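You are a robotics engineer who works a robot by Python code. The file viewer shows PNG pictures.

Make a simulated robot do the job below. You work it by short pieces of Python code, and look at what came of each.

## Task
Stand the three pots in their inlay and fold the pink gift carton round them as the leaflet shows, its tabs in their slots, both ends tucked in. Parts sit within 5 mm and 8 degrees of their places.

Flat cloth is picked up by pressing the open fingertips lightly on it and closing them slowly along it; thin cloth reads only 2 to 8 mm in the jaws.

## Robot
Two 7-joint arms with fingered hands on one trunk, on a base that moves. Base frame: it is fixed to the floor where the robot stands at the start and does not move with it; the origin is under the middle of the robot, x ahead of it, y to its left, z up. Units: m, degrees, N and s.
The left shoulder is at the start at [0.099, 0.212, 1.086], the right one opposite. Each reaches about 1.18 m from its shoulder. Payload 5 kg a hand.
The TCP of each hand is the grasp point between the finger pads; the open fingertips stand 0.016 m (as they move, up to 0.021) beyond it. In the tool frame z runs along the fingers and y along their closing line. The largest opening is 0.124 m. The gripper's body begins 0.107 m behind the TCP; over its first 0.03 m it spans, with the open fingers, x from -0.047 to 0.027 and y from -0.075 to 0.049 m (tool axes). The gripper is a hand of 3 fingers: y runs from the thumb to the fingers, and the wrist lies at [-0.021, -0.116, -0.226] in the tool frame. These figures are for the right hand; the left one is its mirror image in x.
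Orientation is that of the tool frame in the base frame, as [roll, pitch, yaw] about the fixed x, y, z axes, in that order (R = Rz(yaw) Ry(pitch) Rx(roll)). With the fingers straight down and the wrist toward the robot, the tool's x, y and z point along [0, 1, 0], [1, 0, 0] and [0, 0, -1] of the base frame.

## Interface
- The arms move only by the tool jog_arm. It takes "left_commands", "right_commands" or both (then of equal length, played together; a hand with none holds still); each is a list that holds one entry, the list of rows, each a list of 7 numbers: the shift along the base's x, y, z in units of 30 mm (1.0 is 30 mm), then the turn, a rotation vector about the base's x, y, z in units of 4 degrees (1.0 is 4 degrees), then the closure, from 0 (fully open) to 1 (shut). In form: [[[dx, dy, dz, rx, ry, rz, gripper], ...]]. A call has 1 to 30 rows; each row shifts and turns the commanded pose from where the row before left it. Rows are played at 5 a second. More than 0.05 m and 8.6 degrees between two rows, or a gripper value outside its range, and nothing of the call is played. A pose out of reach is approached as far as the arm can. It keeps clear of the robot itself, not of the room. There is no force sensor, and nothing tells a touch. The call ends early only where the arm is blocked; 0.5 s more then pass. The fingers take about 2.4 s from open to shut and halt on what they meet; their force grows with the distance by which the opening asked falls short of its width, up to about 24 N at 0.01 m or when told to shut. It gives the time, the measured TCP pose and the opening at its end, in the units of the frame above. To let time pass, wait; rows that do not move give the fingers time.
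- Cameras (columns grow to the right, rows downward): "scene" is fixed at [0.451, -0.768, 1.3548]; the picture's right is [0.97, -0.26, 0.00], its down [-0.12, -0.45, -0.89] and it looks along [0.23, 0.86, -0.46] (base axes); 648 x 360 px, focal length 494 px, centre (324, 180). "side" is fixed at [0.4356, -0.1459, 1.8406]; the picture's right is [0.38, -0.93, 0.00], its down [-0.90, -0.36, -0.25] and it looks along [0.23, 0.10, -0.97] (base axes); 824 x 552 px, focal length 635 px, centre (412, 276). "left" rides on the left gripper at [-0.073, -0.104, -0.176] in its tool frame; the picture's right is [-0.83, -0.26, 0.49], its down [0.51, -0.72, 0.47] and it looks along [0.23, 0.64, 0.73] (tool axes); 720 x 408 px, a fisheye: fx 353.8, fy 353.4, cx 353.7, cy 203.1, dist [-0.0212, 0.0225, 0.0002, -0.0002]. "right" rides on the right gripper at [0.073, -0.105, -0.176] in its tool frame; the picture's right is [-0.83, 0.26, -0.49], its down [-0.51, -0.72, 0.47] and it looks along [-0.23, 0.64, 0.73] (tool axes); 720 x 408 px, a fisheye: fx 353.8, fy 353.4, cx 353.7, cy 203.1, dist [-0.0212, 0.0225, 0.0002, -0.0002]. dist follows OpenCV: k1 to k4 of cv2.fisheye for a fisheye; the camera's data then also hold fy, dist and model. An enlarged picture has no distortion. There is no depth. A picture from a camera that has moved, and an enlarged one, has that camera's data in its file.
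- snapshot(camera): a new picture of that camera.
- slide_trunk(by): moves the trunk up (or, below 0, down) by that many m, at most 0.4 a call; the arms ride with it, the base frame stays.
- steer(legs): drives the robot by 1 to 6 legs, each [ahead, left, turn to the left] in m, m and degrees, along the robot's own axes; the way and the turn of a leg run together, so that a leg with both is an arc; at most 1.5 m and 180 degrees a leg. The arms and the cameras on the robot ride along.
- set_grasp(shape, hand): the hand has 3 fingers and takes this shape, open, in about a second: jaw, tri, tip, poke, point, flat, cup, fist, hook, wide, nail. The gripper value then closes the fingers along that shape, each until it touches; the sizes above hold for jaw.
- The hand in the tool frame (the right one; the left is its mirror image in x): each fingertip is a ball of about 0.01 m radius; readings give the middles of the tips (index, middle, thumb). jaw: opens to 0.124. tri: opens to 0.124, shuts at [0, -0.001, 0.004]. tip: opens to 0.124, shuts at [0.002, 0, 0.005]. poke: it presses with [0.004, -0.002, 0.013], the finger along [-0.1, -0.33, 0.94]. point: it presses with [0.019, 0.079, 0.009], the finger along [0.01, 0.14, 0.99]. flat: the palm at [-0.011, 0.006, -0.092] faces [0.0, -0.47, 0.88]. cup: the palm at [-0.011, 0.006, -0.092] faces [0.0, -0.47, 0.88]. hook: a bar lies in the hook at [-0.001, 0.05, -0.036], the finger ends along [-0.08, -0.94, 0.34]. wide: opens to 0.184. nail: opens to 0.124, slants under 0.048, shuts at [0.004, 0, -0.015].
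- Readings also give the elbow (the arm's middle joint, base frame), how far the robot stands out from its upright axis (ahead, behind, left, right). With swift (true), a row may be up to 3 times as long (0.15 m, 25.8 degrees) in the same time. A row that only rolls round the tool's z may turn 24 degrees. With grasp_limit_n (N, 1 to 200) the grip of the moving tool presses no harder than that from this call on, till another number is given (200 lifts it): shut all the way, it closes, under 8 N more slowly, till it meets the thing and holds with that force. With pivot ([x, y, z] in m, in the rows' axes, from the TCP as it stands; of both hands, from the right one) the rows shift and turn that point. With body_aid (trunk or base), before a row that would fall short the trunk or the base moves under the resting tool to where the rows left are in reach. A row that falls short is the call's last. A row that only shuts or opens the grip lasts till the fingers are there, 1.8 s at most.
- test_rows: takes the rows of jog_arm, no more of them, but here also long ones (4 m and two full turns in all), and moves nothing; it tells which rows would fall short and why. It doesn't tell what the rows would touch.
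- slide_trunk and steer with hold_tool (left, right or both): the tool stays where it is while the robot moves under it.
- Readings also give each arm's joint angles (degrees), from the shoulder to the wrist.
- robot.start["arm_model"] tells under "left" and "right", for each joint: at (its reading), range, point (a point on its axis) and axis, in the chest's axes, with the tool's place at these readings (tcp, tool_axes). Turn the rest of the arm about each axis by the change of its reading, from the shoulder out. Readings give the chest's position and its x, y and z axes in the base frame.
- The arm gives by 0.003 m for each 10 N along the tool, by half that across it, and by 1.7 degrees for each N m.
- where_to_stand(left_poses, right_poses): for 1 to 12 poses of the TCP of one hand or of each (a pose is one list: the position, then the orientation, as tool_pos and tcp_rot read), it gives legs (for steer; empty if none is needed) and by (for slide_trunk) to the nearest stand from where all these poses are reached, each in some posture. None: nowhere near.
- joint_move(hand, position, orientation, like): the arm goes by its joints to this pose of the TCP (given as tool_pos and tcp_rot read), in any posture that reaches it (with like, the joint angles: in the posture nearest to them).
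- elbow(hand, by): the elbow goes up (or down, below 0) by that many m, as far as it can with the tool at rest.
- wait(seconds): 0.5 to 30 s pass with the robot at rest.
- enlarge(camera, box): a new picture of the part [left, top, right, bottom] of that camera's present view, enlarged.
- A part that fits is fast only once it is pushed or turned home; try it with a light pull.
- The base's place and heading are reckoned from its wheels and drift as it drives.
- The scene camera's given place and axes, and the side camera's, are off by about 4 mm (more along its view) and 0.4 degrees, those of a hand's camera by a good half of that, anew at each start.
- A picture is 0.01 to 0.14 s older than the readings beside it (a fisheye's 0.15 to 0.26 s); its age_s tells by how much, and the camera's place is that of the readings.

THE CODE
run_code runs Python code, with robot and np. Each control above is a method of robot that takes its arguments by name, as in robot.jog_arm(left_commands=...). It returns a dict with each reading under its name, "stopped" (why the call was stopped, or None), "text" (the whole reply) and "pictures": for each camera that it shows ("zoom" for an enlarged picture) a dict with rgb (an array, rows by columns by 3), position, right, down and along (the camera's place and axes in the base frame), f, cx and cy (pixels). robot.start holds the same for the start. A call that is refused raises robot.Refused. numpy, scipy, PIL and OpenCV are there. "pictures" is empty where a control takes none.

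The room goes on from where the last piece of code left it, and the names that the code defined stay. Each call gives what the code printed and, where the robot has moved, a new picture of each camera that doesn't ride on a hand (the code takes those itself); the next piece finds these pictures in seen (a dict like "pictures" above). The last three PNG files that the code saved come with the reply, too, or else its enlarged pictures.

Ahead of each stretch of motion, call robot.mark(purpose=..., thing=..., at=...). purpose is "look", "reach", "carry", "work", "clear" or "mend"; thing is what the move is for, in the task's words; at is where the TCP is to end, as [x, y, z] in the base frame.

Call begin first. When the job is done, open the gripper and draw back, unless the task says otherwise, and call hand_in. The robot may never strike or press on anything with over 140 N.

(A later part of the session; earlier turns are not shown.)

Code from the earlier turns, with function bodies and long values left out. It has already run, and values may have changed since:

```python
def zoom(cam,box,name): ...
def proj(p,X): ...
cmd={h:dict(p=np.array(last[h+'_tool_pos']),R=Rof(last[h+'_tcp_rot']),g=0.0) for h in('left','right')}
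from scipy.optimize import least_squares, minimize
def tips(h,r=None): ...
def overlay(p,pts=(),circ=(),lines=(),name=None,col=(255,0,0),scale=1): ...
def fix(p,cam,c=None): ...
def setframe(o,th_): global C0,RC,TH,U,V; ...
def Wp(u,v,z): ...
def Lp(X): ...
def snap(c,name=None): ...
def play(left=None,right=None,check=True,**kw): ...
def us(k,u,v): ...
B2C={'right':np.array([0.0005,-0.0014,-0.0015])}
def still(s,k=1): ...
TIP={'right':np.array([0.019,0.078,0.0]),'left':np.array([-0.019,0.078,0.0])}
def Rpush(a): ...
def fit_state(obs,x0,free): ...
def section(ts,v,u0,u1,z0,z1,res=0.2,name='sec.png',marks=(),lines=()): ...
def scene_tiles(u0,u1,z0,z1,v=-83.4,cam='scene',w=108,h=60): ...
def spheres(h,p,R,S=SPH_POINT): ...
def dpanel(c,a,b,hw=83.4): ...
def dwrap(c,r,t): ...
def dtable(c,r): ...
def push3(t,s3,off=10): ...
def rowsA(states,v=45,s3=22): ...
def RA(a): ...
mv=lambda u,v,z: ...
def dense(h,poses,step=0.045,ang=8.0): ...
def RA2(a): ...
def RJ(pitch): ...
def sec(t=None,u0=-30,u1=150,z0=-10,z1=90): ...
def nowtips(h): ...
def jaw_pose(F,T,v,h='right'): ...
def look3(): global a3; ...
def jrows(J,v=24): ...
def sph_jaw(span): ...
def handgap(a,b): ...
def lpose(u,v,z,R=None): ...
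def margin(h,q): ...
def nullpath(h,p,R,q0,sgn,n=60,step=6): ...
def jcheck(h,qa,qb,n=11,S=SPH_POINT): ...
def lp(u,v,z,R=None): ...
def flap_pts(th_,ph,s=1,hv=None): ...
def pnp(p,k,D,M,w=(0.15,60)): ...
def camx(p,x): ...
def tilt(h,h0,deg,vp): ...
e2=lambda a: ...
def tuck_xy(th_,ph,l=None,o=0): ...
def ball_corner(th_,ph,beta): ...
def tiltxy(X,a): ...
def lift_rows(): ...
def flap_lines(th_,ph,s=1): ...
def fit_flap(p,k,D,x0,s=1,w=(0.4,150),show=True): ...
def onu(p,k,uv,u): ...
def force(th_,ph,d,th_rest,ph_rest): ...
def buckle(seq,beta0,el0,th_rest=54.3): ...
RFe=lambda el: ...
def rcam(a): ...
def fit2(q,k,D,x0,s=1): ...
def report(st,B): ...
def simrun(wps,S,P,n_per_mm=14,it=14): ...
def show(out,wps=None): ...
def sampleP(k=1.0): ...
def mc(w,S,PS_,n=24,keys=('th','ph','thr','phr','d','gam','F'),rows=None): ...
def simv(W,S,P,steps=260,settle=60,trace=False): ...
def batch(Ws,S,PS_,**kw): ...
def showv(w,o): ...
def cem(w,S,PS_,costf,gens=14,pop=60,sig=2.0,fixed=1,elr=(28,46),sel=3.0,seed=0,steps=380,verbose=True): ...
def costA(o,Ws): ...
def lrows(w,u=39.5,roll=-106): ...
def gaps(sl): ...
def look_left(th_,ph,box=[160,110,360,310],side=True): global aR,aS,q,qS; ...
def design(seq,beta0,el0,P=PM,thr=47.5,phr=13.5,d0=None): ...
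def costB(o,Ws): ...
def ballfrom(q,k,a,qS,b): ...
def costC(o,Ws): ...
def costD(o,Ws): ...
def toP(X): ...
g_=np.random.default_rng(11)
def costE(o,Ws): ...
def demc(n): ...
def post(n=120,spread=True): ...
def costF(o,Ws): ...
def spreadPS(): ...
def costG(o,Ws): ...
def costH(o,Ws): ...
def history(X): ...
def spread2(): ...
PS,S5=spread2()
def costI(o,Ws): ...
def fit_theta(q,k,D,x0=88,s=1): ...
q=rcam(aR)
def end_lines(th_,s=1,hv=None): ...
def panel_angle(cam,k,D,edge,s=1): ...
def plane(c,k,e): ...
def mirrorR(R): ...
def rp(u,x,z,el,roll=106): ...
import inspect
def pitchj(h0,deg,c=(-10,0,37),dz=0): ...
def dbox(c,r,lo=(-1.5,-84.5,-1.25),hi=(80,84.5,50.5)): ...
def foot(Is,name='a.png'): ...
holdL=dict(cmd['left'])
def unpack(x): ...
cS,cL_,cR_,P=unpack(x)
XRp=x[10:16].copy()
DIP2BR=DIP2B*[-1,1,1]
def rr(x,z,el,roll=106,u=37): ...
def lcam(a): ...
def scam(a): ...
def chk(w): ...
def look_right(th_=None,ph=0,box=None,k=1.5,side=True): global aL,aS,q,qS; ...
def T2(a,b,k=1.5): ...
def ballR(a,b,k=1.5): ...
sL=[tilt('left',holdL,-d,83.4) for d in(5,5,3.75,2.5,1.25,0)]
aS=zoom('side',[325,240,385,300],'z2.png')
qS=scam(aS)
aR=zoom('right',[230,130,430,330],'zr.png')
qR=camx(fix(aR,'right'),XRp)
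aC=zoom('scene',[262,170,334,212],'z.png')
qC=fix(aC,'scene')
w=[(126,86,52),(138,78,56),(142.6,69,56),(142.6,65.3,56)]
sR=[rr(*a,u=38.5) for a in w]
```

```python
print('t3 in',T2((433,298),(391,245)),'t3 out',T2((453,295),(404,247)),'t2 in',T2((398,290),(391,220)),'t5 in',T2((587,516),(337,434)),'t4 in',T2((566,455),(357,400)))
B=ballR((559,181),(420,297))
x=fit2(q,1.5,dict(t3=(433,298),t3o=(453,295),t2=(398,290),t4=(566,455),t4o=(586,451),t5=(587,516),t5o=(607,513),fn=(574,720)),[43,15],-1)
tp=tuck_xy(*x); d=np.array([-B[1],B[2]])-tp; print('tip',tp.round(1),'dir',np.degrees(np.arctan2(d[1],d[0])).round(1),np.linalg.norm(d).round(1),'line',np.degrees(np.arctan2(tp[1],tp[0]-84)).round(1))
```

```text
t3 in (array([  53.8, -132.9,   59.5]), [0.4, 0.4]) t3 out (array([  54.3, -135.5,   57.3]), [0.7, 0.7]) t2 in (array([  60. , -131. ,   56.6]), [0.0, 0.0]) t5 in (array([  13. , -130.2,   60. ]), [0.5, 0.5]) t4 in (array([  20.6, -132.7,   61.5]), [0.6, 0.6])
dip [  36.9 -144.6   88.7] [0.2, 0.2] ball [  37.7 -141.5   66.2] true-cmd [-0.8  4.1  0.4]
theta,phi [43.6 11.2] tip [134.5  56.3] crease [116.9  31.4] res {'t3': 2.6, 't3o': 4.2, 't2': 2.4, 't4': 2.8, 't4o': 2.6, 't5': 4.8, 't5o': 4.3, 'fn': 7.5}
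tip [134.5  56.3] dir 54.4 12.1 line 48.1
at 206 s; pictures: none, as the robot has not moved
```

```python
PB={n_:P[n_].copy() for n_ in('C3','C2','c1','far')}
def fitall(obs,x0,show=True,fixphi=False):
    """obs: list of (cam,k,D,weight,prior_t,prior_r)"""
    n=len(obs); dip0=Lp(cmd['right']['p']-B2C['right']+cmd['right']['R'].apply(TIP['right']-DIP2BR))+[0,3,0.3]
    def un(x):
        M=flap_pts(x[0],x[1],-1,83.7); M.update(PB); M['dip']=x[2:5]; M['ball']=x[2:5]+Lp(C0+cmd['right']['R'].apply(DIP2BR))
        return M,[camx(o_[0],x[5+6*i:11+6*i]) for i,o_ in enumerate(obs)]
    def f(x):
        M,cs=un(x); o=[]
        for c_,(c0,k,D,w_,pt,pr) in zip(cs,obs):
            for n_,uv in D.items(): o.append((proj(c_,Wp(*M[n_]))[0]-us(k,*uv))*w_)
        for i,o_ in enumerate(obs): o+=[x[5+6*i:8+6*i]*o_[4],x[8+6*i:11+6*i]*o_[5]]
        o+=[(x[2:5]-dip0)*0.3,(x[:2]-x0)*0.01]
        return np.concatenate(o)
    s=least_squares(f,np.r_[x0,dip0,np.zeros(6*n)],loss='soft_l1'); x=s.x; M,cs=un(x)
    c_=Lp(cmd['right']['p']-B2C['right']+cmd['right']['R'].apply(TIP['right'])); B=M['ball']
    j=0
    for i,o_ in enumerate(obs):
        m=len(o_[2]); print(' cam',x[5+6*i:8+6*i].round(1),np.degrees(x[8+6*i:11+6*i]).round(2),dict(zip(o_[2],np.linalg.norm(s.fun[j:j+2*m].reshape(-1,2),axis=1).round(1).tolist()))); j+=2*m
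    b=np.array([-B[1],B[2]]); Pc=tuck_xy(*x[:2],0)-[0.3,0]; tp=tuck_xy(*x[:2])-[0.3,0]; a=x[0]+x[1]
    print('theta,phi',x[:2].round(1),'crease',Pc.round(1),'tip',tp.round(1),'ball',b.round(1),'u',B[0].round(1),'true-in (x,z)',(b-[-c_[1]-3,c_[2]-0.5]).round(1),'read',Lp(tips('right')[0]).round(1))
    print('d',round((b-Pc)@e2(a),1),'off',round((b-Pc)@e2(a-90)-1.25,1),'tip->ball dir',np.degrees(np.arctan2(*(b-tp)[::-1])).round(1),'dist',np.linalg.norm(b-tp).round(1),'line',np.degrees(np.arctan2(tp[1],tp[0]-83.7)).round(1))
    return x[:2],b,cs
DL=dict(C3=(86,388),C2=(307,799),c1=(393,912),far=(175,498),fn=(576,715),t3=(433,298),t3o=(453,295),t2=(398,290),t4=(566,455),t4o=(586,451),t5=(587,516),t5o=(607,513),t6=(579,583),t6o=(599,580),dip=(559,181))
DS=dict(C3=(196,96),C2=(105,456),c1=(134,514),far=(235,136),ff=(358,177),fn=(283,502),t2=(391,220),t2o=(404,222),t3=(391,245),t3o=(404,247),dip=(420,297))
st,b,cs=fitall([(q,1.5,DL,1,0.7,200),(qS,1,DS,1.3,0.5,3000)],[43,14])
```

```text
cam [-1.7  0.7  0.2] [ 0.02 -0.12  0.39] {'C3': 0.5, 'C2': 0.8, 'c1': 1.0, 'far': 1.0, 'fn': 1.2, 't3': 0.4, 't3o': 3.0, 't2': 0.6, 't4': 1.0, 't4o': 2.0, 't5': 1.4, 't5o': 0.7, 't6': 3.1, 't6o': 1.2, 'dip': 0.1}
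 cam [ 0.3  0.5 -1.6] [0. 0. 0.] {'C3': 1.7, 'C2': 1.6, 'c1': 1.2, 'far': 1.2, 'ff': 0.4, 'fn': 1.7, 't2': 7.5, 't2o': 5.1, 't3': 3.0, 't3o': 2.6, 'dip': 0.1}
theta,phi [41.1 18.6] crease [118.   29.9] tip [133.4  56.2] ball [140.9  64.7] u 38.0 true-in (x,z) [-1.7 -0.6] read [  36.4 -143.2   64.4]
d 41.6 off 1.0 tip->ball dir 48.3 dist 11.3 line 48.5
at 206 s; pictures: none, as the robot has not moved
```

```python
print(len(PS)); print({k:(round(float(np.min([p[k] for p in PS])),2),round(float(np.median([p[k] for p in PS])),2),round(float(np.max([p[k] for p in PS])),2)) for k in PS[0]})
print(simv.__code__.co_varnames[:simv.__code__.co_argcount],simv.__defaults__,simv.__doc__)
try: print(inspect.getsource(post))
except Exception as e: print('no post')
PS2,SS2=spread2(); SS2=np.array(SS2); print(SS2.mean(0),SS2.std(0))
print({k:(round(float(np.min([p[k] for p in PS2])),2),round(float(np.median([p[k] for p in PS2])),2),round(float(np.max([p[k] for p in PS2])),2)) for k in PS2[0]})
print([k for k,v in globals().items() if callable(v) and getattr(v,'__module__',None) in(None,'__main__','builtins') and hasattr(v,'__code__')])
```

```text
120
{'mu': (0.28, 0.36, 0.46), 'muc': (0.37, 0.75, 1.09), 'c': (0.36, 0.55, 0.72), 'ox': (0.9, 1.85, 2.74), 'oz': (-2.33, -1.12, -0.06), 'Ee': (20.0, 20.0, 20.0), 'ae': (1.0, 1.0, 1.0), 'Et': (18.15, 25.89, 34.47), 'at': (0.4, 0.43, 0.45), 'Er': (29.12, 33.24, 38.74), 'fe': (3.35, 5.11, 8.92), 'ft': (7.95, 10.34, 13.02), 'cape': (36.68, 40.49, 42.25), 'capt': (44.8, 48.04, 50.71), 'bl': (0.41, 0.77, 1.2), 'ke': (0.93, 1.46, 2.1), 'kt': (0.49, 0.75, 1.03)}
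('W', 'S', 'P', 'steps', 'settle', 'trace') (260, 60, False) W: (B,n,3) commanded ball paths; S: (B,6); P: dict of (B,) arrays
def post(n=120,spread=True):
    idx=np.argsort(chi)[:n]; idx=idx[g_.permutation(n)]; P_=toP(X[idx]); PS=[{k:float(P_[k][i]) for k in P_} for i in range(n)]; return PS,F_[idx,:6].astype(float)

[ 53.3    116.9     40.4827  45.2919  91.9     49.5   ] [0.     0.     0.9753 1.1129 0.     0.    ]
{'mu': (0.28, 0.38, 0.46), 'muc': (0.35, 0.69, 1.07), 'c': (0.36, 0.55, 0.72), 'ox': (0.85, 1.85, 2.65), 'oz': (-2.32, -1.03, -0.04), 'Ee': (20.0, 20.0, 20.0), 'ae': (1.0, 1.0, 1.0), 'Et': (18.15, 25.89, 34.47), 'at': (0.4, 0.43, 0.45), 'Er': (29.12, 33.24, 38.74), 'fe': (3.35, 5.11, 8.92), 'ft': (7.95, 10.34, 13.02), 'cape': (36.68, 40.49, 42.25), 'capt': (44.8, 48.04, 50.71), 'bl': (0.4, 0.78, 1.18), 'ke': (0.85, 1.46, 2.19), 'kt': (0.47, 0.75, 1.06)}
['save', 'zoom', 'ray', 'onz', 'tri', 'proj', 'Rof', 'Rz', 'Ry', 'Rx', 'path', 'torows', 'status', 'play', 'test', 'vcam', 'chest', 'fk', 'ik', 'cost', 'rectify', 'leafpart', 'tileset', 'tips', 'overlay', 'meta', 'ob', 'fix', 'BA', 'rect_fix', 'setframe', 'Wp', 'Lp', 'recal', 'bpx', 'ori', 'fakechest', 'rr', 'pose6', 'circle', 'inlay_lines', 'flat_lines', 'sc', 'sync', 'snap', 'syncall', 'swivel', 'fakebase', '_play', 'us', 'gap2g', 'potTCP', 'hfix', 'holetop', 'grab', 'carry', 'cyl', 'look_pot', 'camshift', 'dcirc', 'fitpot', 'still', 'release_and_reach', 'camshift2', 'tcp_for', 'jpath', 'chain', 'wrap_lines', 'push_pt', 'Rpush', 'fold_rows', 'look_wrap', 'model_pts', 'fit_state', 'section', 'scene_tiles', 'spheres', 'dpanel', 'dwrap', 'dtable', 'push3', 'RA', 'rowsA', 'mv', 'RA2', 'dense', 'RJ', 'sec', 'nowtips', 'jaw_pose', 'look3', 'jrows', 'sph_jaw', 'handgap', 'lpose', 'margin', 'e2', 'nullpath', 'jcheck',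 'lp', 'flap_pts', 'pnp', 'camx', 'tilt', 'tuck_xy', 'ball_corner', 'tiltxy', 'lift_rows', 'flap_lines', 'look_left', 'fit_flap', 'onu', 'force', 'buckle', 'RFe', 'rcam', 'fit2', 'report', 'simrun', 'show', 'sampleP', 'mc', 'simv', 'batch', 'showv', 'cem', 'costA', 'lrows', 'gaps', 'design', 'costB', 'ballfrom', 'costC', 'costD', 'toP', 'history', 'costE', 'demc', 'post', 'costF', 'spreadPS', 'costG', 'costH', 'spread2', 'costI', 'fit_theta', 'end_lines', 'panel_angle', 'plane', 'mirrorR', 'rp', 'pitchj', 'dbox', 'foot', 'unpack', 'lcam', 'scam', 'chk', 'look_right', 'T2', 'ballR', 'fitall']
at 206 s; pictures: none, as the robot has not moved
```

```python
def spreadR(th=41.8,ph=17,b=(141.2,64.7),n=120,e=(1.0,0.9)):
    PS_,_=spread2(); SS_=[]
    for p in PS_:
        p['ox']=g_.uniform(-e[0],e[0]); p['oz']=g_.uniform(-e[1],e[1]); t=th+g_.uniform(-1,1); f_=ph-(t-th)*2.4+g_.uniform(-1,1)
        p['cape']=max(p['cape']-1,t-p['fe']); SS_.append([t,f_,t-p['fe'],f_-p['ft'],b[0]+p['ox'],b[1]+p['oz']])
    return PS_[:n],np.array(SS_)[:n]
PR,SR=spreadR()
wA=[(141.2,64.7,56),(133,55.5,56),(125,47.5,56),(116.5,43.5,44),(112,43.5,38)]
wB=[(141.2,64.7,56),(133,55.5,56),(125,48.5,56),(116,45.5,48),(108,46,45),(101,48,45),(97,49.5,44),(94.5,50.8,44),(92,52.5,37)]
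import time; t0=time.time()
for w in(wA,wB):
    o=batch([w],SR,PR)[0]; showv(np.array(w),o); print()
print(time.time()-t0)
```

```text
[133.   55.5  56. ] th=27/28/31 ph=44/51/56 thr=34/37/39 phr=7/11/13 bx=133/134/136 bz=57/58/59 d=37/38/38 F=3/4/5 tx=128/129/131 tz=51/52/53
[125.   47.5  56. ] th=16/17/18 ph=81/85/88 thr=34/37/39 phr=22/25/27 bx=125/126/127 bz=49/50/51 d=35/36/37 F=2/3/4 tx=120/121/122 tz=42/43/44
[116.5  43.5  44. ] th=17/17/18 ph=102/105/107 thr=34/37/39 phr=31/34/35 bx=117/118/119 bz=44/45/47 d=31/32/33 F=2/2/3 tx=110/111/112 tz=38/39/41
[112.   43.5  38. ] th=21/22/23 ph=107/110/112 thr=34/37/39 phr=33/36/37 bx=112/113/114 bz=44/45/47 d=29/30/31 F=2/2/3 tx=105/106/107 tz=39/40/41

[133.   55.5  56. ] th=27/28/31 ph=44/51/56 thr=34/37/39 phr=7/11/13 bx=133/134/136 bz=57/58/59 d=37/38/38 F=3/4/5 tx=128/129/131 tz=51/52/53
[125.   48.5  56. ] th=17/18/19 ph=80/83/86 thr=34/37/39 phr=21/25/26 bx=125/126/127 bz=50/51/52 d=35/36/37 F=2/3/4 tx=120/121/122 tz=43/44/45
[116.   45.5  48. ] th=19/19/20 ph=99/102/105 thr=34/37/39 phr=29/33/34 bx=116/117/118 bz=46/47/49 d=32/33/34 F=2/2/3 tx=110/111/112 tz=40/41/42
[108.  46.  45.] th=25/26/27 ph=108/111/113 thr=34/37/39 phr=33/36/38 bx=108/109/110 bz=46/47/48 d=29/31/32 F=2/2/3 tx=102/103/104 tz=40/41/42
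[101.  48.  45.] th=33/34/35 ph=112/114/117 thr=34/37/39 phr=35/38/39 bx=101/102/103 bz=47/48/49 d=28/29/30 F=2/2/3 tx=95/96/97 tz=40/41/42
[97.  49.5 44. ] th=39/40/41 ph=112/114/116 thr=34/37/39 phr=35/38/39 bx=97/98/99 bz=49/50/51 d=27/28/29 F=1/2/3 tx=91/92/93 tz=41/43/44
[94.5 50.8 44. ] th=42/43/44 ph=110/113/115 thr=34/37/39 phr=35/38/39 bx=94/95/96 bz=50/51/52 d=27/28/29 F=1/2/2 tx=88/89/90 tz=43/44/45
[92.  52.5 37. ] th=46/48/50 ph=107/109/112 thr=34/37/39 phr=35/38/39 bx=92/93/94 bz=52/52/54 d=26/27/29 F=1/2/2 tx=85/86/87 tz=44/45/47

1.1125352382659912
at 206 s; pictures: none, as the robot has not moved
```

```python
wC=[(141.2,64.7,56),(133,55.5,56),(125,49.5,54),(117,54,46),(108,56,40),(100.8,51.7,38),(103,47,45),(98.3,49,45),(95.1,50.2,44),(92.3,52.4,37),(92,53,21)]
wD=[(141.2,64.7,56),(133,55.5,56),(126,52,54),(118,55,46),(111,54,42),(106,49,42),(103,46.5,45),(98.3,49,45),(95.1,50.2,44),(92.3,52.4,37),(92,53,21)]
wE=[(141.2,64.7,56),(133,55.5,56),(128,52.5,54),(120,54,46),(114,52,42),(108,47,42),(103,46.5,45),(98.3,49,45),(95.1,50.2,44),(92.3,52.4,37),(92,53,21)]
for w in(wC,wD,wE):
    o=batch([w],SR,PR,steps=500)[0]; showv(np.array(w),o); print()
```

```text
[133.   55.5  56. ] th=26/28/31 ph=45/52/57 thr=34/37/39 phr=7/11/14 bx=133/134/136 bz=57/58/59 d=37/38/38 F=3/3/4 tx=128/129/131 tz=50/51/53
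[125.   49.5  54. ] th=19/20/21 ph=78/82/85 thr=34/37/39 phr=20/24/26 bx=125/126/127 bz=51/52/53 d=35/36/37 F=2/3/4 tx=120/121/122 tz=44/45/46
[117.  54.  46.] th=26/27/28 ph=86/88/91 thr=34/37/39 phr=23/27/28 bx=117/118/119 bz=53/54/55 d=32/34/34 F=2/2/3 tx=111/112/113 tz=47/48/49
[108.  56.  40.] th=35/36/37 ph=90/93/95 thr=34/37/39 phr=26/29/30 bx=108/109/110 bz=55/56/57 d=30/31/32 F=2/2/3 tx=101/102/103 tz=49/50/51
[100.8  51.7  38. ] th=39/40/41 ph=100/103/105 thr=34/37/39 phr=30/33/35 bx=101/102/103 bz=53/54/55 d=27/29/30 F=2/2/3 tx=94/95/96 tz=46/47/49
[103.  47.  45.] th=35/38/40 ph=107/110/113 thr=34/37/39 phr=33/36/38 bx=102/103/104 bz=48/49/50 d=24/26/28 F=2/3/3 tx=93/94/95 tz=42/44/46
[98.3 49.  45. ] th=39/42/44 ph=109/112/115 thr=34/37/39 phr=34/37/39 bx=98/99/100 bz=48/49/50 d=23/25/27 F=2/2/3 tx=89/90/92 tz=42/44/45
[95.1 50.2 44. ] th=44/46/49 ph=108/112/115 thr=34/37/39 phr=34/37/39 bx=95/96/97 bz=49/50/51 d=22/24/26 F=2/2/3 tx=86/87/89 tz=43/44/46
[92.3 52.4 37. ] th=49/52/54 ph=105/108/111 thr=34/37/39 phr=34/37/39 bx=92/93/94 bz=52/52/53 d=22/24/26 F=1/2/3 tx=82/84/85 tz=45/46/48
[92. 53. 21.] th=52/53/55 ph=105/107/108 thr=34/37/39 phr=34/37/39 bx=92/93/94 bz=52/53/54 d=20/23/25 F=1/2/2 tx=81/83/84 tz=46/47/48

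[133.   55.5  56. ] th=26/28/31 ph=45/52/57 thr=34/37/39 phr=7/11/14 bx=133/134/136 bz=57/58/59 d=37/38/38 F=3/3/4 tx=128/129/131 tz=50/51/53
[126.  52.  54.] th=21/23/24 ph=71/75/78 thr=34/37/39 phr=18/21/23 bx=126/127/128 bz=53/54/55 d=35/36/37 F=2/3/4 tx=121/122/123 tz=47/48/49
[118.  55.  46.] th=26/28/29 ph=82/85/88 thr=34/37/39 phr=22/25/27 bx=118/119/120 bz=54/55/56 d=33/34/35 F=2/2/3 tx=112/113/114 tz=48/49/50
[111.  54.  42.] th=31/32/33 ph=90/92/95 thr=34/37/39 phr=25/28/30 bx=111/112/113 bz=54/55/56 d=31/32/33 F=2/2/3 tx=104/105/106 tz=48/49/50
[106.  49.  42.] th=31/33/38 ph=100/105/107 thr=34/37/39 phr=30/34/35 bx=106/107/108 bz=50/51/52 d=25/29/31 F=2/2/3 tx=97/100/101 tz=44/45/48
[103.   46.5  45. ] th=32/33/38 ph=108/112/115 thr=34/37/39 phr=34/37/38 bx=103/104/105 bz=47/48/50 d=24/29/30 F=2/2/3 tx=94/97/98 tz=41/42/45
[98.3 49.  45. ] th=37/39/44 ph=111/114/116 thr=34/37/39 phr=35/38/39 bx=98/99/100 bz=48/49/50 d=23/28/29 F=1/2/3 tx=89/92/94 tz=41/43/44
[95.1 50.2 44. ] th=42/43/48 ph=110/113/116 thr=34/37/39 phr=35/38/39 bx=95/96/97 bz=49/50/51 d=23/27/29 F=1/2/3 tx=86/89/90 tz=42/43/45
[92.3 52.4 37. ] th=47/49/53 ph=106/109/112 thr=34/37/39 phr=35/38/39 bx=92/93/94 bz=51/52/53 d=22/26/28 F=1/2/2 tx=82/86/87 tz=44/46/47
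[92. 53. 21.] th=50/52/55 ph=105/107/109 thr=34/37/39 phr=35/38/39 bx=92/93/94 bz=52/53/54 d=21/24/26 F=1/2/2 tx=81/84/85 tz=46/47/48

[133.   55.5  56. ] th=26/28/31 ph=45/52/57 thr=34/37/39 phr=7/11/14 bx=133/134/136 bz=57/58/59 d=37/38/38 F=3/3/4 tx=128/129/131 tz=50/51/53
[128.   52.5  54. ] th=22/23/25 ph=66/71/74 thr=34/37/39 phr=16/19/21 bx=128/129/130 bz=54/55/56 d=36/37/37 F=2/3/4 tx=123/124/125 tz=47/48/49
[120.  54.  46.] th=25/26/27 ph=80/84/86 thr=34/37/39 phr=22/25/26 bx=120/121/122 bz=54/55/56 d=33/34/35 F=2/2/3 tx=114/115/116 tz=48/49/50
[114.  52.  42.] th=28/29/30 ph=89/92/95 thr=34/37/39 phr=25/28/30 bx=114/115/116 bz=53/54/55 d=31/32/33 F=2/2/3 tx=107/108/109 tz=47/48/49
[108.  47.  42.] th=28/29/34 ph=102/107/110 thr=34/37/39 phr=31/35/36 bx=108/109/110 bz=48/49/50 d=25/30/31 F=2/2/3 tx=99/102/103 tz=42/43/47
[103.   46.5  45. ] th=31/33/38 ph=108/112/115 thr=34/37/39 phr=34/37/39 bx=103/104/105 bz=47/48/50 d=24/29/30 F=2/2/3 tx=94/97/98 tz=41/42/45
[98.3 49.  45. ] th=37/38/44 ph=110/114/116 thr=34/37/39 phr=35/38/39 bx=98/99/100 bz=48/49/50 d=23/28/30 F=1/2/3 tx=89/93/94 tz=41/43/45
[95.1 50.2 44. ] th=42/43/49 ph=110/113/116 thr=34/37/39 phr=35/38/39 bx=95/96/97 bz=49/50/51 d=22/27/29 F=1/2/3 tx=85/89/90 tz=42/43/45
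[92.3 52.4 37. ] th=47/49/54 ph=106/109/112 thr=34/37/39 phr=35/38/39 bx=92/93/94 bz=51/52/53 d=22/26/28 F=1/2/3 tx=82/86/87 tz=44/46/47
[92. 53. 21.] th=50/52/55 ph=105/107/109 thr=34/37/39 phr=35/38/39 bx=92/93/94 bz=52/53/54 d=21/24/26 F=1/2/2 tx=81/84/85 tz=46/47/48
at 206 s; pictures: none, as the robot has not moved
```

```python
wF=[(141.2,64.7,56),(133,55.5,56),(125,47.5,56),(116.5,43.5,44),(112,43.5,38),(119,52,38),(123,60.5,39),(111,56,38),(100.8,51.7,38),(103.5,47,45),(98.3,49,45),(95.1,50.2,44),(92.3,52.4,37),(92,53,21)]
o=batch([wF],SR,PR,steps=700)[0]; showv(np.array(wF),o)
def costJ(o,Ws):
    f=o[:,:,-1]
    e=1.0*np.maximum(f[...,8]-75,0)+4*np.maximum(f[...,9]-47.6,0)+0.4*np.maximum(o[...,7].max(2)-6,0)
    return np.sqrt((e**2).mean(1))+0.015*np.linalg.norm(np.diff(Ws[:,:,:2],axis=1),axis=2).sum(1)+0.01*np.abs(np.diff(Ws[:,:,2],axis=1)).sum(1)
t0=time.time()
w0=[(141.2,64.7,56),(125,47.5,54),(114,43.5,42),(122,57,40),(111,55,40),(101.5,48.5,42),(95.1,50.2,42),(91,53,25)]
wG=cem(w0,SR[:30],PR[:30],costJ,gens=10,pop=50,sig=2.5,elr=(18,56),steps=600); print(time.time()-t0)
o=batch([wG],SR,PR,steps=700)[0]; showv(np.array(wG),o)
```

```text
[133.   55.5  56. ] th=26/28/30 ph=46/52/57 thr=34/37/39 phr=7/11/14 bx=133/134/135 bz=57/58/59 d=37/38/38 F=2/3/4 tx=128/129/130 tz=50/51/53
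[125.   47.5  56. ] th=16/17/18 ph=82/85/88 thr=34/37/39 phr=22/26/27 bx=125/126/127 bz=49/50/51 d=35/36/37 F=2/3/4 tx=120/121/122 tz=42/43/44
[116.5  43.5  44. ] th=17/17/18 ph=102/105/107 thr=34/37/39 phr=31/34/35 bx=117/117/119 bz=44/45/47 d=31/32/33 F=2/2/3 tx=110/111/112 tz=38/39/41
[112.   43.5  38. ] th=21/22/26 ph=106/110/112 thr=34/37/39 phr=33/36/37 bx=112/113/114 bz=44/45/47 d=26/30/31 F=2/2/3 tx=103/106/107 tz=39/40/42
[119.  52.  38.] th=25/32/37 ph=77/85/92 thr=34/37/39 phr=33/36/37 bx=118/119/120 bz=51/52/53 d=23/26/33 F=1/1/2 tx=108/109/112 tz=46/51/55
[123.   60.5  39. ] th=33/41/44 ph=52/59/69 thr=34/37/39 phr=33/36/37 bx=122/123/124 bz=59/60/61 d=27/29/35 F=0/0/1 tx=113/113/116 tz=55/60/62
[111.  56.  38.] th=35/46/54 ph=58/73/87 thr=34/37/39 phr=33/36/37 bx=111/112/113 bz=57/57/58 d=18/23/32 F=1/2/2 tx=98/100/105 tz=52/59/65
[100.8  51.7  38. ] th=39/51/64 ph=72/94/103 thr=35/37/40 phr=33/36/37 bx=101/102/103 bz=53/54/55 d=11/19/29 F=2/3/5 tx=82/88/95 tz=47/53/62
[103.5  47.   45. ] th=35/44/64 ph=75/106/112 thr=35/37/40 phr=33/36/37 bx=103/104/105 bz=48/49/51 d=6/20/28 F=2/3/6 tx=81/90/96 tz=43/47/61
[98.3 49.  45. ] th=40/49/69 ph=76/109/114 thr=35/37/40 phr=33/36/38 bx=98/100/102 bz=49/50/52 d=5/19/27 F=2/3/8 tx=77/85/91 tz=43/46/60
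[95.1 50.2 44. ] th=45/53/73 ph=76/109/113 thr=35/37/40 phr=33/36/38 bx=95/96/99 bz=50/51/53 d=5/19/26 F=2/3/8 tx=72/83/88 tz=43/46/59
[92.3 52.4 37. ] th=50/55/78 ph=66/106/109 thr=35/37/40 phr=33/36/38 bx=92/93/96 bz=52/52/54 d=5/21/25 F=1/2/7 tx=72/81/85 tz=46/47/63
[92. 53. 21.] th=52/56/81 ph=56/106/107 thr=35/38/40 phr=33/36/38 bx=92/93/95 bz=52/53/55 d=4/21/25 F=0/1/6 tx=71/81/84 tz=47/47/66
cost 3.63
21.559443950653076
[126.8  46.7  56. ] th=15/16/17 ph=80/84/87 thr=34/37/39 phr=21/25/27 bx=127/128/129 bz=48/49/50 d=35/36/37 F=2/3/4 tx=122/123/124 tz=41/42/44
[105.4  42.2  44. ] th=25/26/27 ph=116/119/121 thr=34/37/39 phr=37/40/41 bx=105/106/107 bz=43/44/45 d=28/29/30 F=2/2/3 tx=99/100/101 tz=37/38/39
[122.   49.8  39.7] th=30/33/36 ph=73/79/84 thr=34/37/39 phr=37/40/41 bx=121/122/123 bz=48/49/50 d=21/23/25 F=1/1/1 tx=109/110/112 tz=51/53/55
[106.7  53.4  43.3] th=43/46/49 ph=82/88/93 thr=34/37/39 phr=37/40/41 bx=107/108/109 bz=53/54/55 d=18/20/22 F=2/2/3 tx=93/94/96 tz=53/55/57
[99.6 47.4 43.2] th=47/50/52 ph=101/107/111 thr=34/37/39 phr=37/40/41 bx=100/101/102 bz=49/50/51 d=15/17/20 F=3/3/5 tx=84/85/87 tz=45/47/50
[94.6 47.8 38.1] th=52/56/58 ph=101/110/115 thr=35/37/39 phr=37/40/41 bx=95/96/99 bz=49/50/52 d=14/16/19 F=3/4/7 tx=78/80/84 tz=43/45/50
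[89.2 48.9 22.8] th=54/63/66 ph=107/112/118 thr=36/39/41 phr=37/40/41 bx=92/92/92 bz=49/50/52 d=11/14/21 F=4/6/8 tx=72/74/81 tz=40/43/46
at 206 s; pictures: none, as the robot has not moved
```

```python
def oxe(el): return 1.3-(max(el,36)-38)*0.16
def rt(x,z,el,oz=-0.2,u=38.5,dx=0): return rr(x-oxe(el)+dx,z-oz,el,u=u)
w=[(137.3,60.4,56),(133,55.2,56),(129.5,50.3,56),(125.5,46.6,55),(119,44.2,51),(112,43,47),(106.5,42.5,44),(110,44,43),(116,47,41),(121.5,50,40)]
o=batch([[(141.2,64.7,56)]+w],SR,PR,steps=700)[0]; showv(np.array([(141.2,64.7,56)]+w),o)
sR=[rt(*a) for a in w]
robot.mark(purpose="work",thing="tuck of the green end flap, creased inward",at=[float(x) for x in sR[-1][0]])
r=play(right=still(sR))
look_right(33,79)
```

```text
[137.3  60.4  56. ] th=38/41/43 ph=15/19/27 thr=34/37/39 phr=4/6/10 bx=138/139/140 bz=62/62/63 d=38/38/39 F=1/3/4 tx=133/134/134 tz=55/56/57
[133.   55.2  56. ] th=26/27/30 ph=47/53/58 thr=34/37/39 phr=8/12/14 bx=133/134/135 bz=56/57/58 d=37/38/38 F=2/3/4 tx=128/129/130 tz=50/51/52
[129.5  50.3  56. ] th=19/20/21 ph=68/72/75 thr=34/37/39 phr=16/20/22 bx=130/131/132 bz=51/52/53 d=36/37/37 F=2/3/4 tx=125/126/127 tz=45/46/47
[125.5  46.6  55. ] th=15/16/17 ph=82/86/89 thr=34/37/39 phr=22/26/28 bx=126/127/128 bz=48/49/50 d=35/36/37 F=2/3/4 tx=121/121/123 tz=41/42/43
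[119.   44.2  51. ] th=15/16/17 ph=97/100/103 thr=34/37/39 phr=29/32/33 bx=119/120/121 bz=45/46/47 d=33/34/35 F=2/2/3 tx=114/114/115 tz=39/40/41
[112.  43.  47.] th=19/20/20 ph=108/111/113 thr=34/37/39 phr=33/36/38 bx=112/113/114 bz=44/45/46 d=30/32/33 F=2/2/3 tx=106/107/108 tz=37/38/40
[106.5  42.5  44. ] th=24/25/26 ph=114/117/120 thr=34/37/39 phr=36/39/41 bx=107/107/108 bz=43/44/46 d=28/30/31 F=2/2/3 tx=100/101/102 tz=37/38/39
[110.  44.  43.] th=24/25/27 ph=111/114/116 thr=34/37/39 phr=36/39/41 bx=109/110/111 bz=43/44/45 d=26/28/29 F=1/2/2 tx=101/102/103 tz=38/39/41
[116.  47.  41.] th=25/29/32 ph=93/99/103 thr=34/37/39 phr=36/39/41 bx=115/116/117 bz=46/47/48 d=21/25/28 F=1/2/2 tx=104/105/107 tz=43/46/49
[121.5  50.   40. ] th=31/36/41 ph=65/76/85 thr=34/37/39 phr=36/39/41 bx=121/122/122 bz=49/50/51 d=18/21/24 F=1/1/1 tx=108/110/111 tz=51/55/59
left [0.615, 0.1279, 0.907] [178.6, -0.1, 101.0] gap 0.0758 err mm [-1.6  0.1  0.1] deg [0.1 0.  0. ] q [88.5, 14.3, -85.4, 110.7, 28.5, -100.4, 92.5]
right [0.5531, 0.015, 0.9126] [-162.6, -47.6, 77.4] gap 0.1189 err mm [-0.7  0.4 -1.1] deg [ 0.1 -0.6 -0.1] q [15.2, 78.7, -16.6, 125.2, 76.8, -27.3, 59.7]
t 208.1 stopped None
ball est [  40.5 -122.1   50.1] read [  35.6 -124.3   47.8]
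at 208 s; pictures: scene, side, zl.png, z2.png
```

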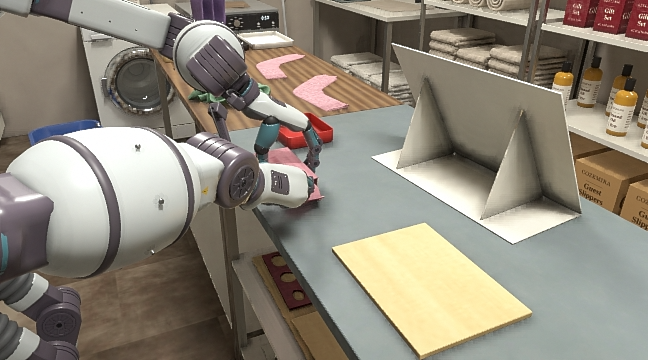

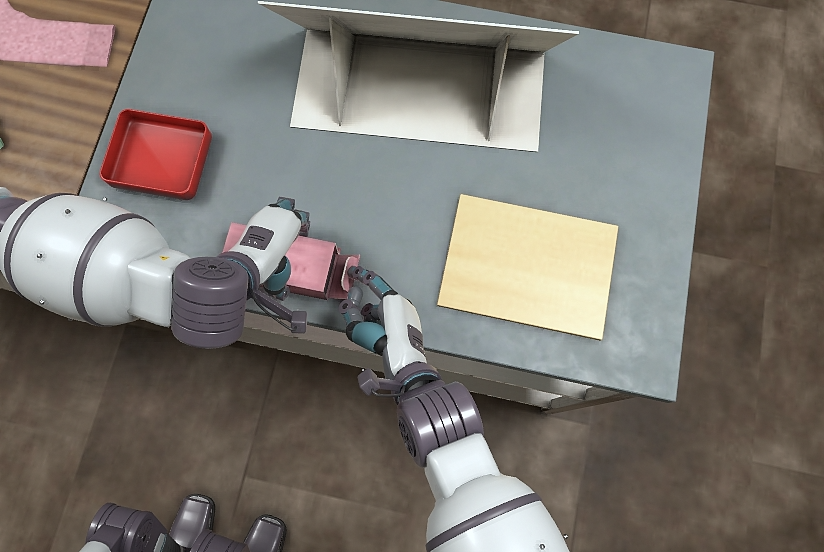

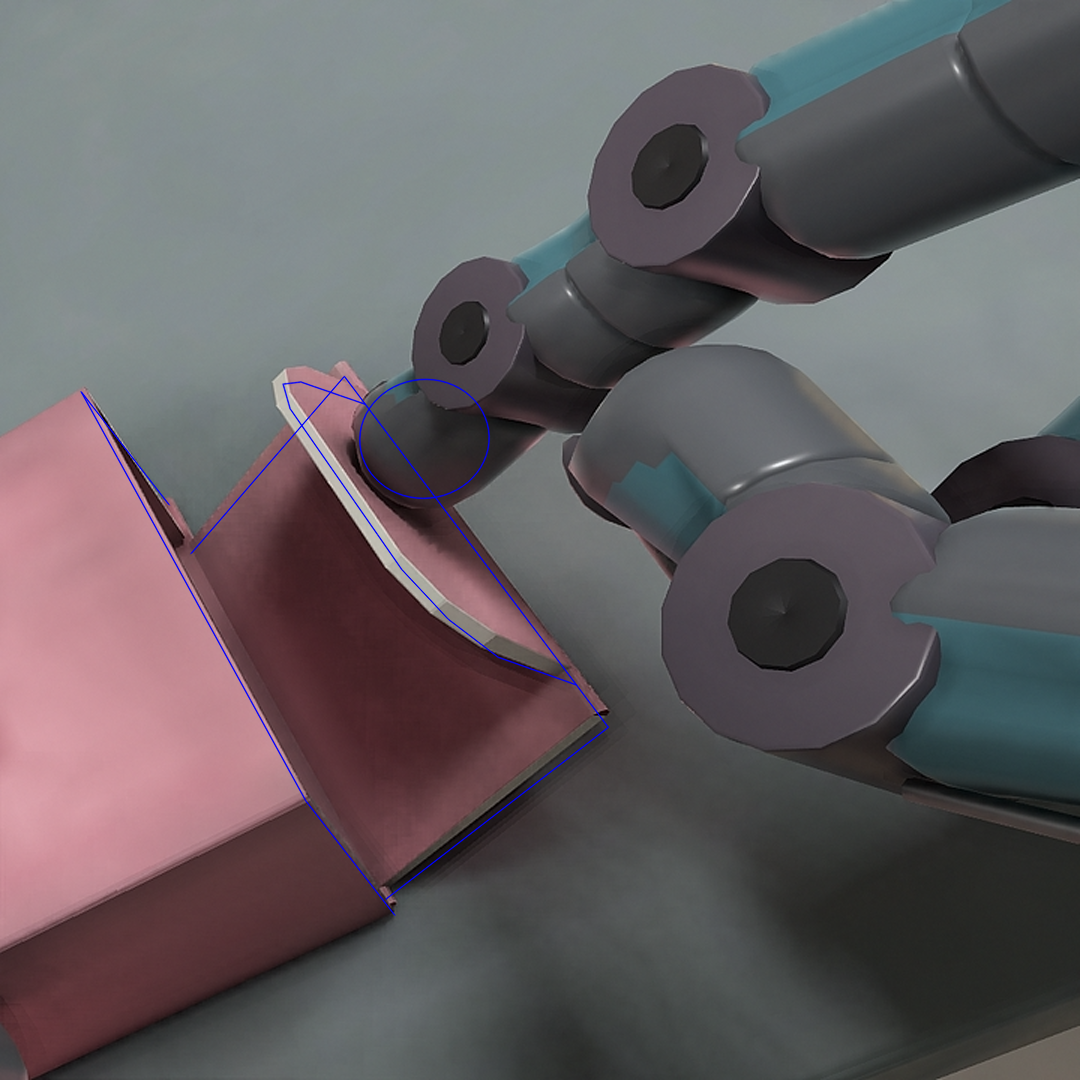

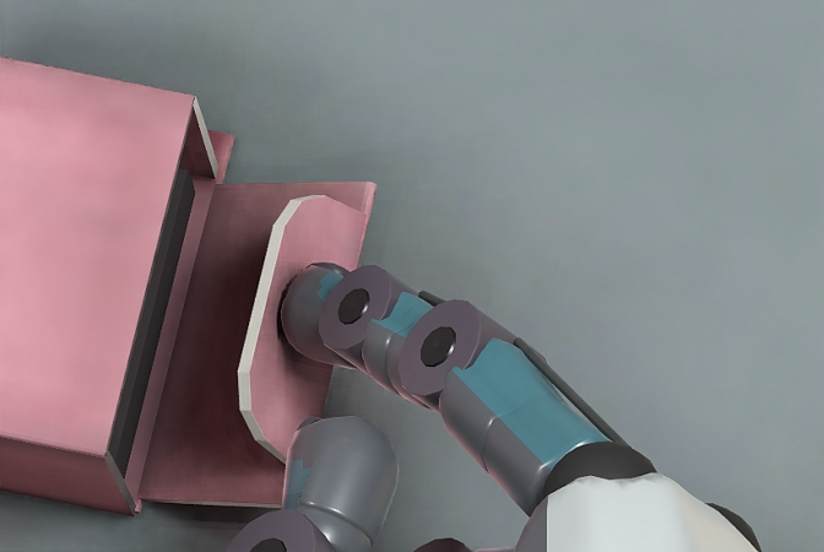

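```python
DL=dict(C3=(85,388),C2=(307,799),c1=(393,912),far=(174,498),fn=(603,712),t2=(273,381),t2o=(287,374),t3=(279,406),t3o=(292,402),t4=(385,564),t4o=(399,557),t5=(433,617),t5o=(446,603),t6=(484,648),t6o=(497,634),dip=(464,332))
DS=dict(C3=(194,96),C2=(105,455),c1=(134,514),far=(235,135),ff=(372,183),t2=(288,201),t2o=(298,203),t3=(273,224),t3o=(283,226),t4=(238,371),t4o=(250,373),t5=(239,408),t5o=(251,411),t6=(252,437),t6o=(263,440),dip=(353,305))
st,b,cs=fitall([(q,1.5,DL,1,0.7,200),(qS,1,DS,1.3,0.5,3000)],[33,79])
```

```text
cam [-2.   1.   0.3] [ 0.03 -0.17  0.25] {'C3': 1.8, 'C2': 1.1, 'c1': 1.3, 'far': 0.3, 'fn': 3.1, 't2': 1.0, 't2o': 3.7, 't3': 1.8, 't3o': 5.0, 't4': 1.9, 't4o': 1.5, 't5': 1.4, 't5o': 0.5, 't6': 1.9, 't6o': 3.9, 'dip': 0.7}
 cam [-0.2 -0.  -0.3] [0. 0. 0.] {'C3': 0.3, 'C2': 2.0, 'c1': 0.8, 'far': 2.5, 'ff': 1.5, 't2': 4.5, 't2o': 5.9, 't3': 2.1, 't3o': 0.5, 't4': 1.4, 't4o': 3.7, 't5': 3.1, 't5o': 0.8, 't6': 7.9, 't6o': 5.1, 'dip': 0.6}
theta,phi [35.1 80.5] crease [120.9  26.2] tip [107.7  53.7] ball [120.1  50.4] u 37.6 true-in (x,z) [-0.4  0.2] read [  35.6 -124.3   47.8]
d 22.2 off 8.4 tip->ball dir -15.0 dist 12.8 line 65.9
at 208 s; pictures: none, as the robot has not moved
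```

```python
def spreadS(th,ph,b,thr=None,phr=(37,44),n=120,e=(0.8,0.9),mu=(0.22,0.42),defl=(0.5,0.2)):
    PS_,_=spread2(); SS_=[]
    for p in PS_:
        p['ox']=g_.uniform(-e[0],e[0]); p['oz']=g_.uniform(-e[1],e[1]); p['mu']=g_.uniform(*mu)
        p['cape']=p['cape']-1
        SS_.append([th,ph,(thr or 42.3)-p['fe'],g_.uniform(*phr),b[0],b[1]])
    return PS_[:n],np.array(SS_)[:n]
PR,SR=spreadS(35.1,80.5,(120.4,50.4))
def costK(o,Ws):
    f=o[:,:,-1]
    e=1.0*np.abs(f[...,8]-87)+1.5*np.maximum(np.abs(f[...,9]-44.8)-0.7,0)+0.8*np.maximum(np.abs(f[...,6]-18)-1,0)+0.4*np.maximum(o[...,7].max(2)-5,0)+1.5*np.maximum(85.5-o[...,8].min(2),0)
    return np.sqrt((e**2).mean(1))+0.015*np.linalg.norm(np.diff(Ws[:,:,:2],axis=1),axis=2).sum(1)+0.02*np.abs(np.diff(Ws[:,:,2],axis=1)).sum(1)
w0=[(119.9,50.2,40),(112,52.5,40),(106.7,53,42),(103,49,43),(100.5,47,44)]
wG=cem(w0,SR[:40],PR[:40],costK,gens=10,pop=50,sig=2.0,elr=(34,46),steps=400)
for w in(w0,wG):
    o=batch([w],SR,PR,steps=500)[0]; showv(np.array(w),o); print()
```

```text
cost 1.5
[112.   52.5  40. ] th=43/43/44 ph=79/82/85 thr=35/37/39 phr=37/40/44 bx=112/113/114 bz=52/53/54 d=19/20/21 F=1/2/3 tx=99/100/101 tz=55/56/57
[106.7  53.   42. ] th=47/47/50 ph=83/88/90 thr=35/37/39 phr=37/40/44 bx=107/108/109 bz=52/53/54 d=17/19/20 F=2/2/3 tx=92/93/94 tz=54/55/57
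[103.  49.  43.] th=48/49/51 ph=94/98/102 thr=35/37/39 phr=37/40/44 bx=103/104/105 bz=50/51/52 d=16/18/18 F=2/3/4 tx=87/88/89 tz=49/51/53
[100.5  47.   44. ] th=49/50/52 ph=102/106/110 thr=35/37/39 phr=37/40/44 bx=101/102/103 bz=49/50/50 d=15/17/17 F=2/3/5 tx=84/85/86 tz=45/47/49

[108.1  52.4  40.3] th=45/46/46 ph=85/88/90 thr=35/37/39 phr=37/40/44 bx=108/109/110 bz=52/53/54 d=18/19/20 F=2/2/3 tx=94/95/96 tz=54/55/56
[107.1  51.1  43.3] th=46/46/48 ph=86/89/92 thr=35/37/39 phr=37/40/44 bx=107/108/109 bz=52/53/54 d=18/19/20 F=2/2/3 tx=93/94/95 tz=53/54/56
[101.9  45.9  46. ] th=46/47/49 ph=105/108/112 thr=35/37/39 phr=37/40/44 bx=102/103/104 bz=47/48/49 d=16/17/18 F=3/4/5 tx=86/87/88 tz=44/46/48
[101.8  45.5  46. ] th=46/47/49 ph=106/110/114 thr=35/37/39 phr=37/40/44 bx=102/103/104 bz=47/48/49 d=16/17/18 F=2/3/5 tx=86/87/88 tz=43/45/47
at 208 s; pictures: none, as the robot has not moved
```

```python
def oxe(el): return -0.3-(max(el,34)-40)*0.07
w=[(114,51.6,40),(108.3,52.2,41),(104.8,49,43),(102.3,46.2,45)]
sR=[rt(*a,oz=0,u=39) for a in w]
robot.mark(purpose="work",thing="tuck of the green end flap, led under the top",at=[float(x) for x in sR[-1][0]])
r=play(right=still(sR))
look_right(47,108)
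```

```text
left [0.6149, 0.1279, 0.907] [178.4, 0.0, 100.9] gap 0.0759 err mm [-1.7  0.1  0.1] deg [ 0.  -0.2 -0.1] q [88.5, 14.3, -85.4, 110.7, 28.5, -100.4, 92.5]
right [0.5513, 0.0311, 0.9109] [-165.1, -43.1, 79.0] gap 0.0001 err mm [ 0.4 -1.   1.4] deg [ 0.2 -0.4 -0.3] q [18.6, 74.6, -17.5, 128.0, 64.7, -35.6, 67.7]
t 209.6 stopped None
ball est [  41.  -104.6   46.1] read [  37.9 -108.5   46.8]
at 210 s; pictures: scene, side, zl.png, z2.png
```

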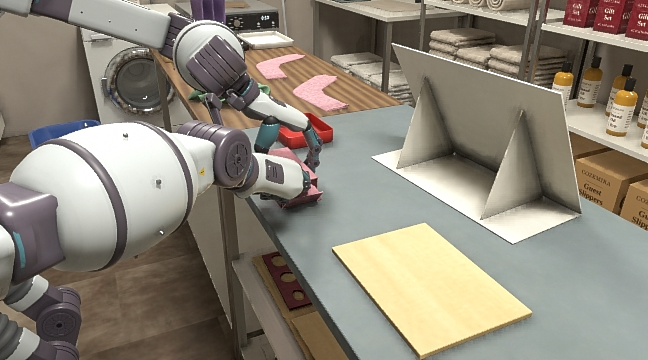

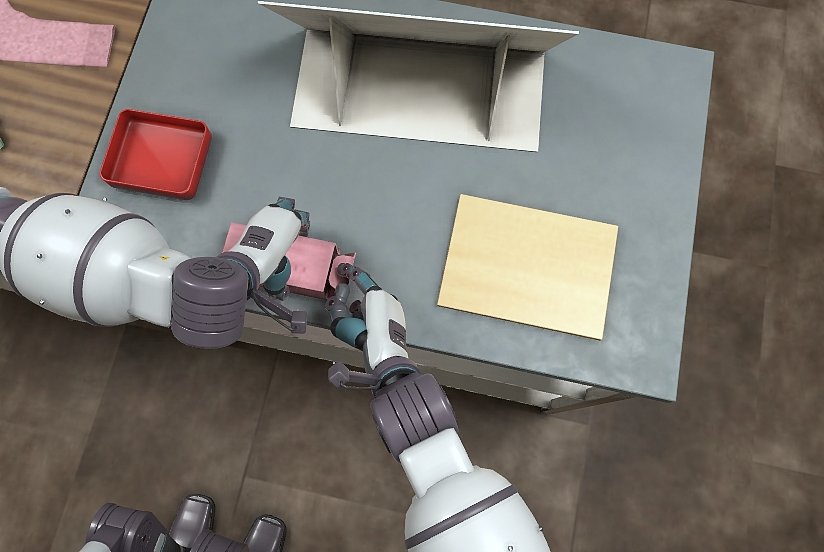

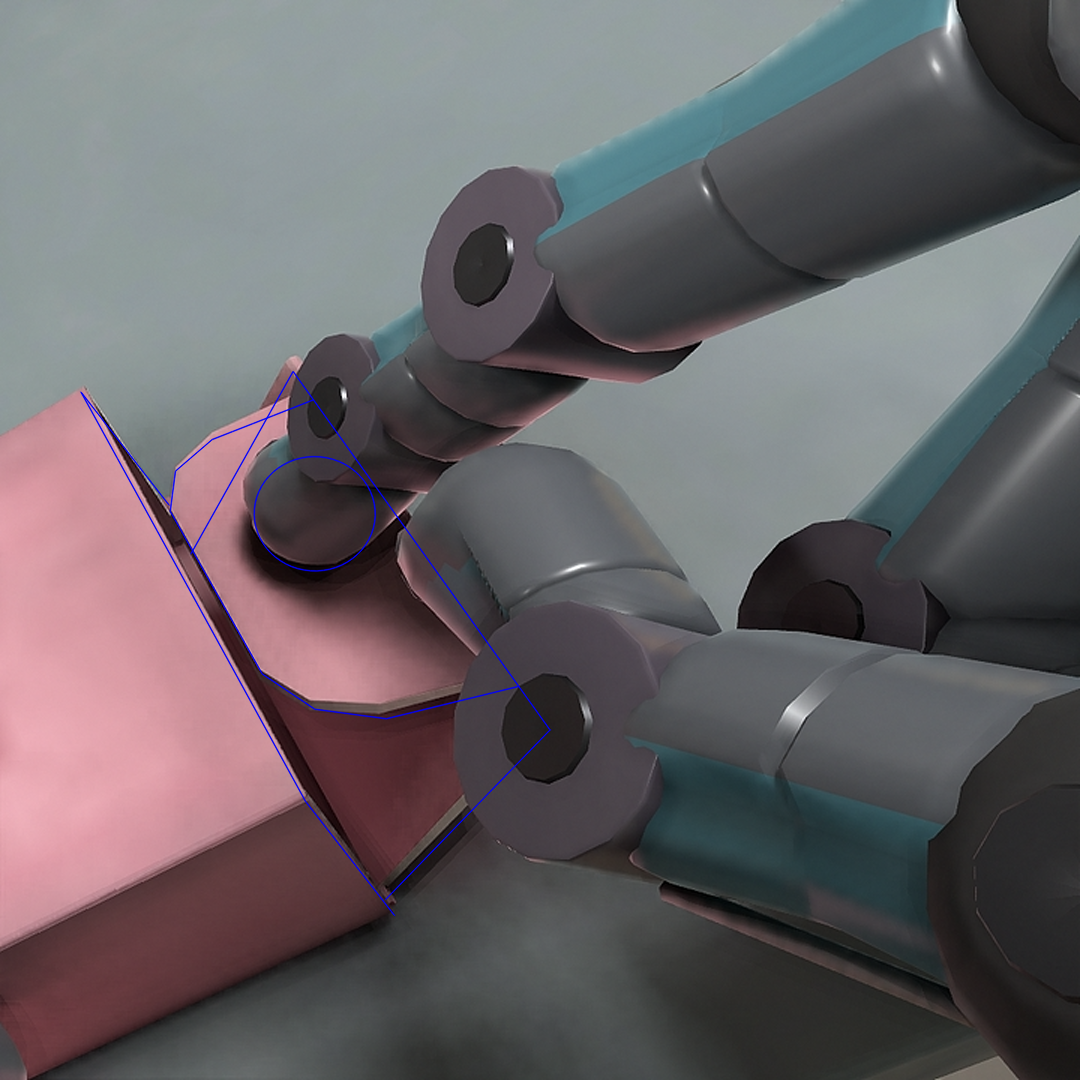

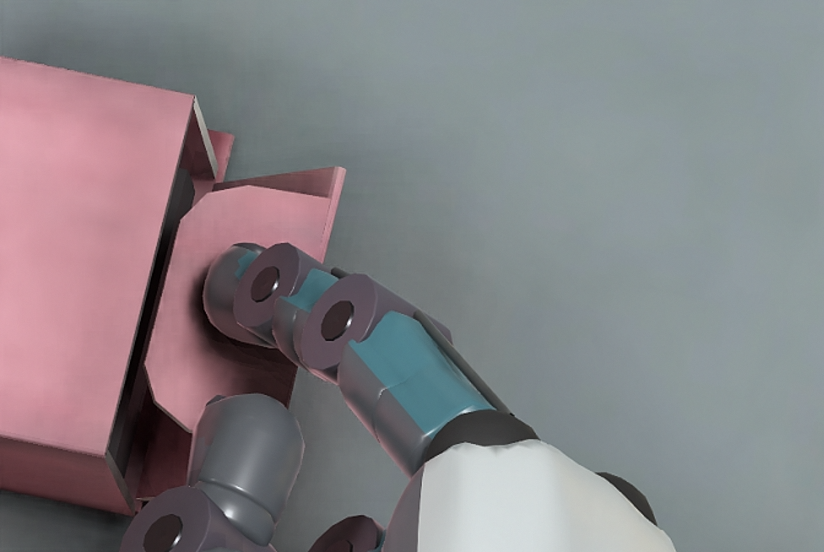

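```python
DL=dict(C3=(85,388),C2=(307,799),c1=(393,912),far=(174,498),ff=(295,358),t1o=(215,430),t2o=(176,469),t3o=(171,511),t4o=(261,668),t5o=(314,701),t6o=(386,706),t5=(315,709),t6=(387,715),dip=(328,407))
DS=dict(C3=(194,95),C2=(105,454),c1=(134,513),far=(235,134),ff=(341,168),t1o=(250,185),t2o=(203,197),t3o=(180,221),t4o=(145,365),t5o=(155,401),dip=(265,284))
st,b,cs=fitall([(q,1.5,DL,1,0.7,200),(qS,1,DS,1.3,0.5,3000)],[47,108])
p0=snap('right'); c=proj(camx(fix(p0,'right'),XRp),[Wp(*x) for x in[(0,-70,50),(80,-70,50),(0,-84,0),(80,-120,35)]]); print(c.round())
aR=zoom('right',[int(c[:,0].min())-12,int(c[:,1].min())-12,int(c[:,0].max())+12,int(c[:,1].max())+12],'zr.png'); qR=camx(fix(aR,'right'),XRp)
overlay(qR,lines=flap_lines(*st,-1),name='zr.png',scale=1.5,col=(0,0,255));
aC=zoom('scene',[285,165,339,210],'z.png')
```

```text
cam [-2.1  1.4 -1.1] [ 0.04 -0.25  0.09] {'C3': 1.9, 'C2': 2.7, 'c1': 2.1, 'far': 1.8, 'ff': 1.5, 't1o': 1.0, 't2o': 1.1, 't3o': 0.7, 't4o': 1.9, 't5o': 1.2, 't6o': 0.7, 't5': 1.6, 't6': 0.7, 'dip': 0.9}
 cam [-0.   0.2 -1. ] [0. 0. 0.] {'C3': 1.4, 'C2': 0.8, 'c1': 0.7, 'far': 2.8, 'ff': 1.1, 't1o': 2.5, 't2o': 7.9, 't3o': 0.8, 't4o': 2.4, 't5o': 1.7, 'dip': 0.6}
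theta,phi [ 47.2 118. ] crease [114.6  33.4] tip [85.1 41.2] ball [103.2  47.6] u 38.7 true-in (x,z) [0.3 1.4] read [  37.9 -108.5   46.8]
d 14.7 off 9.6 tip->ball dir 19.7 dist 19.2 line 88.0
[[311. 223.]
 [321. 140.]
 [351. 252.]
 [384. 141.]]
at 210 s; pictures: zr.png, z.png
```

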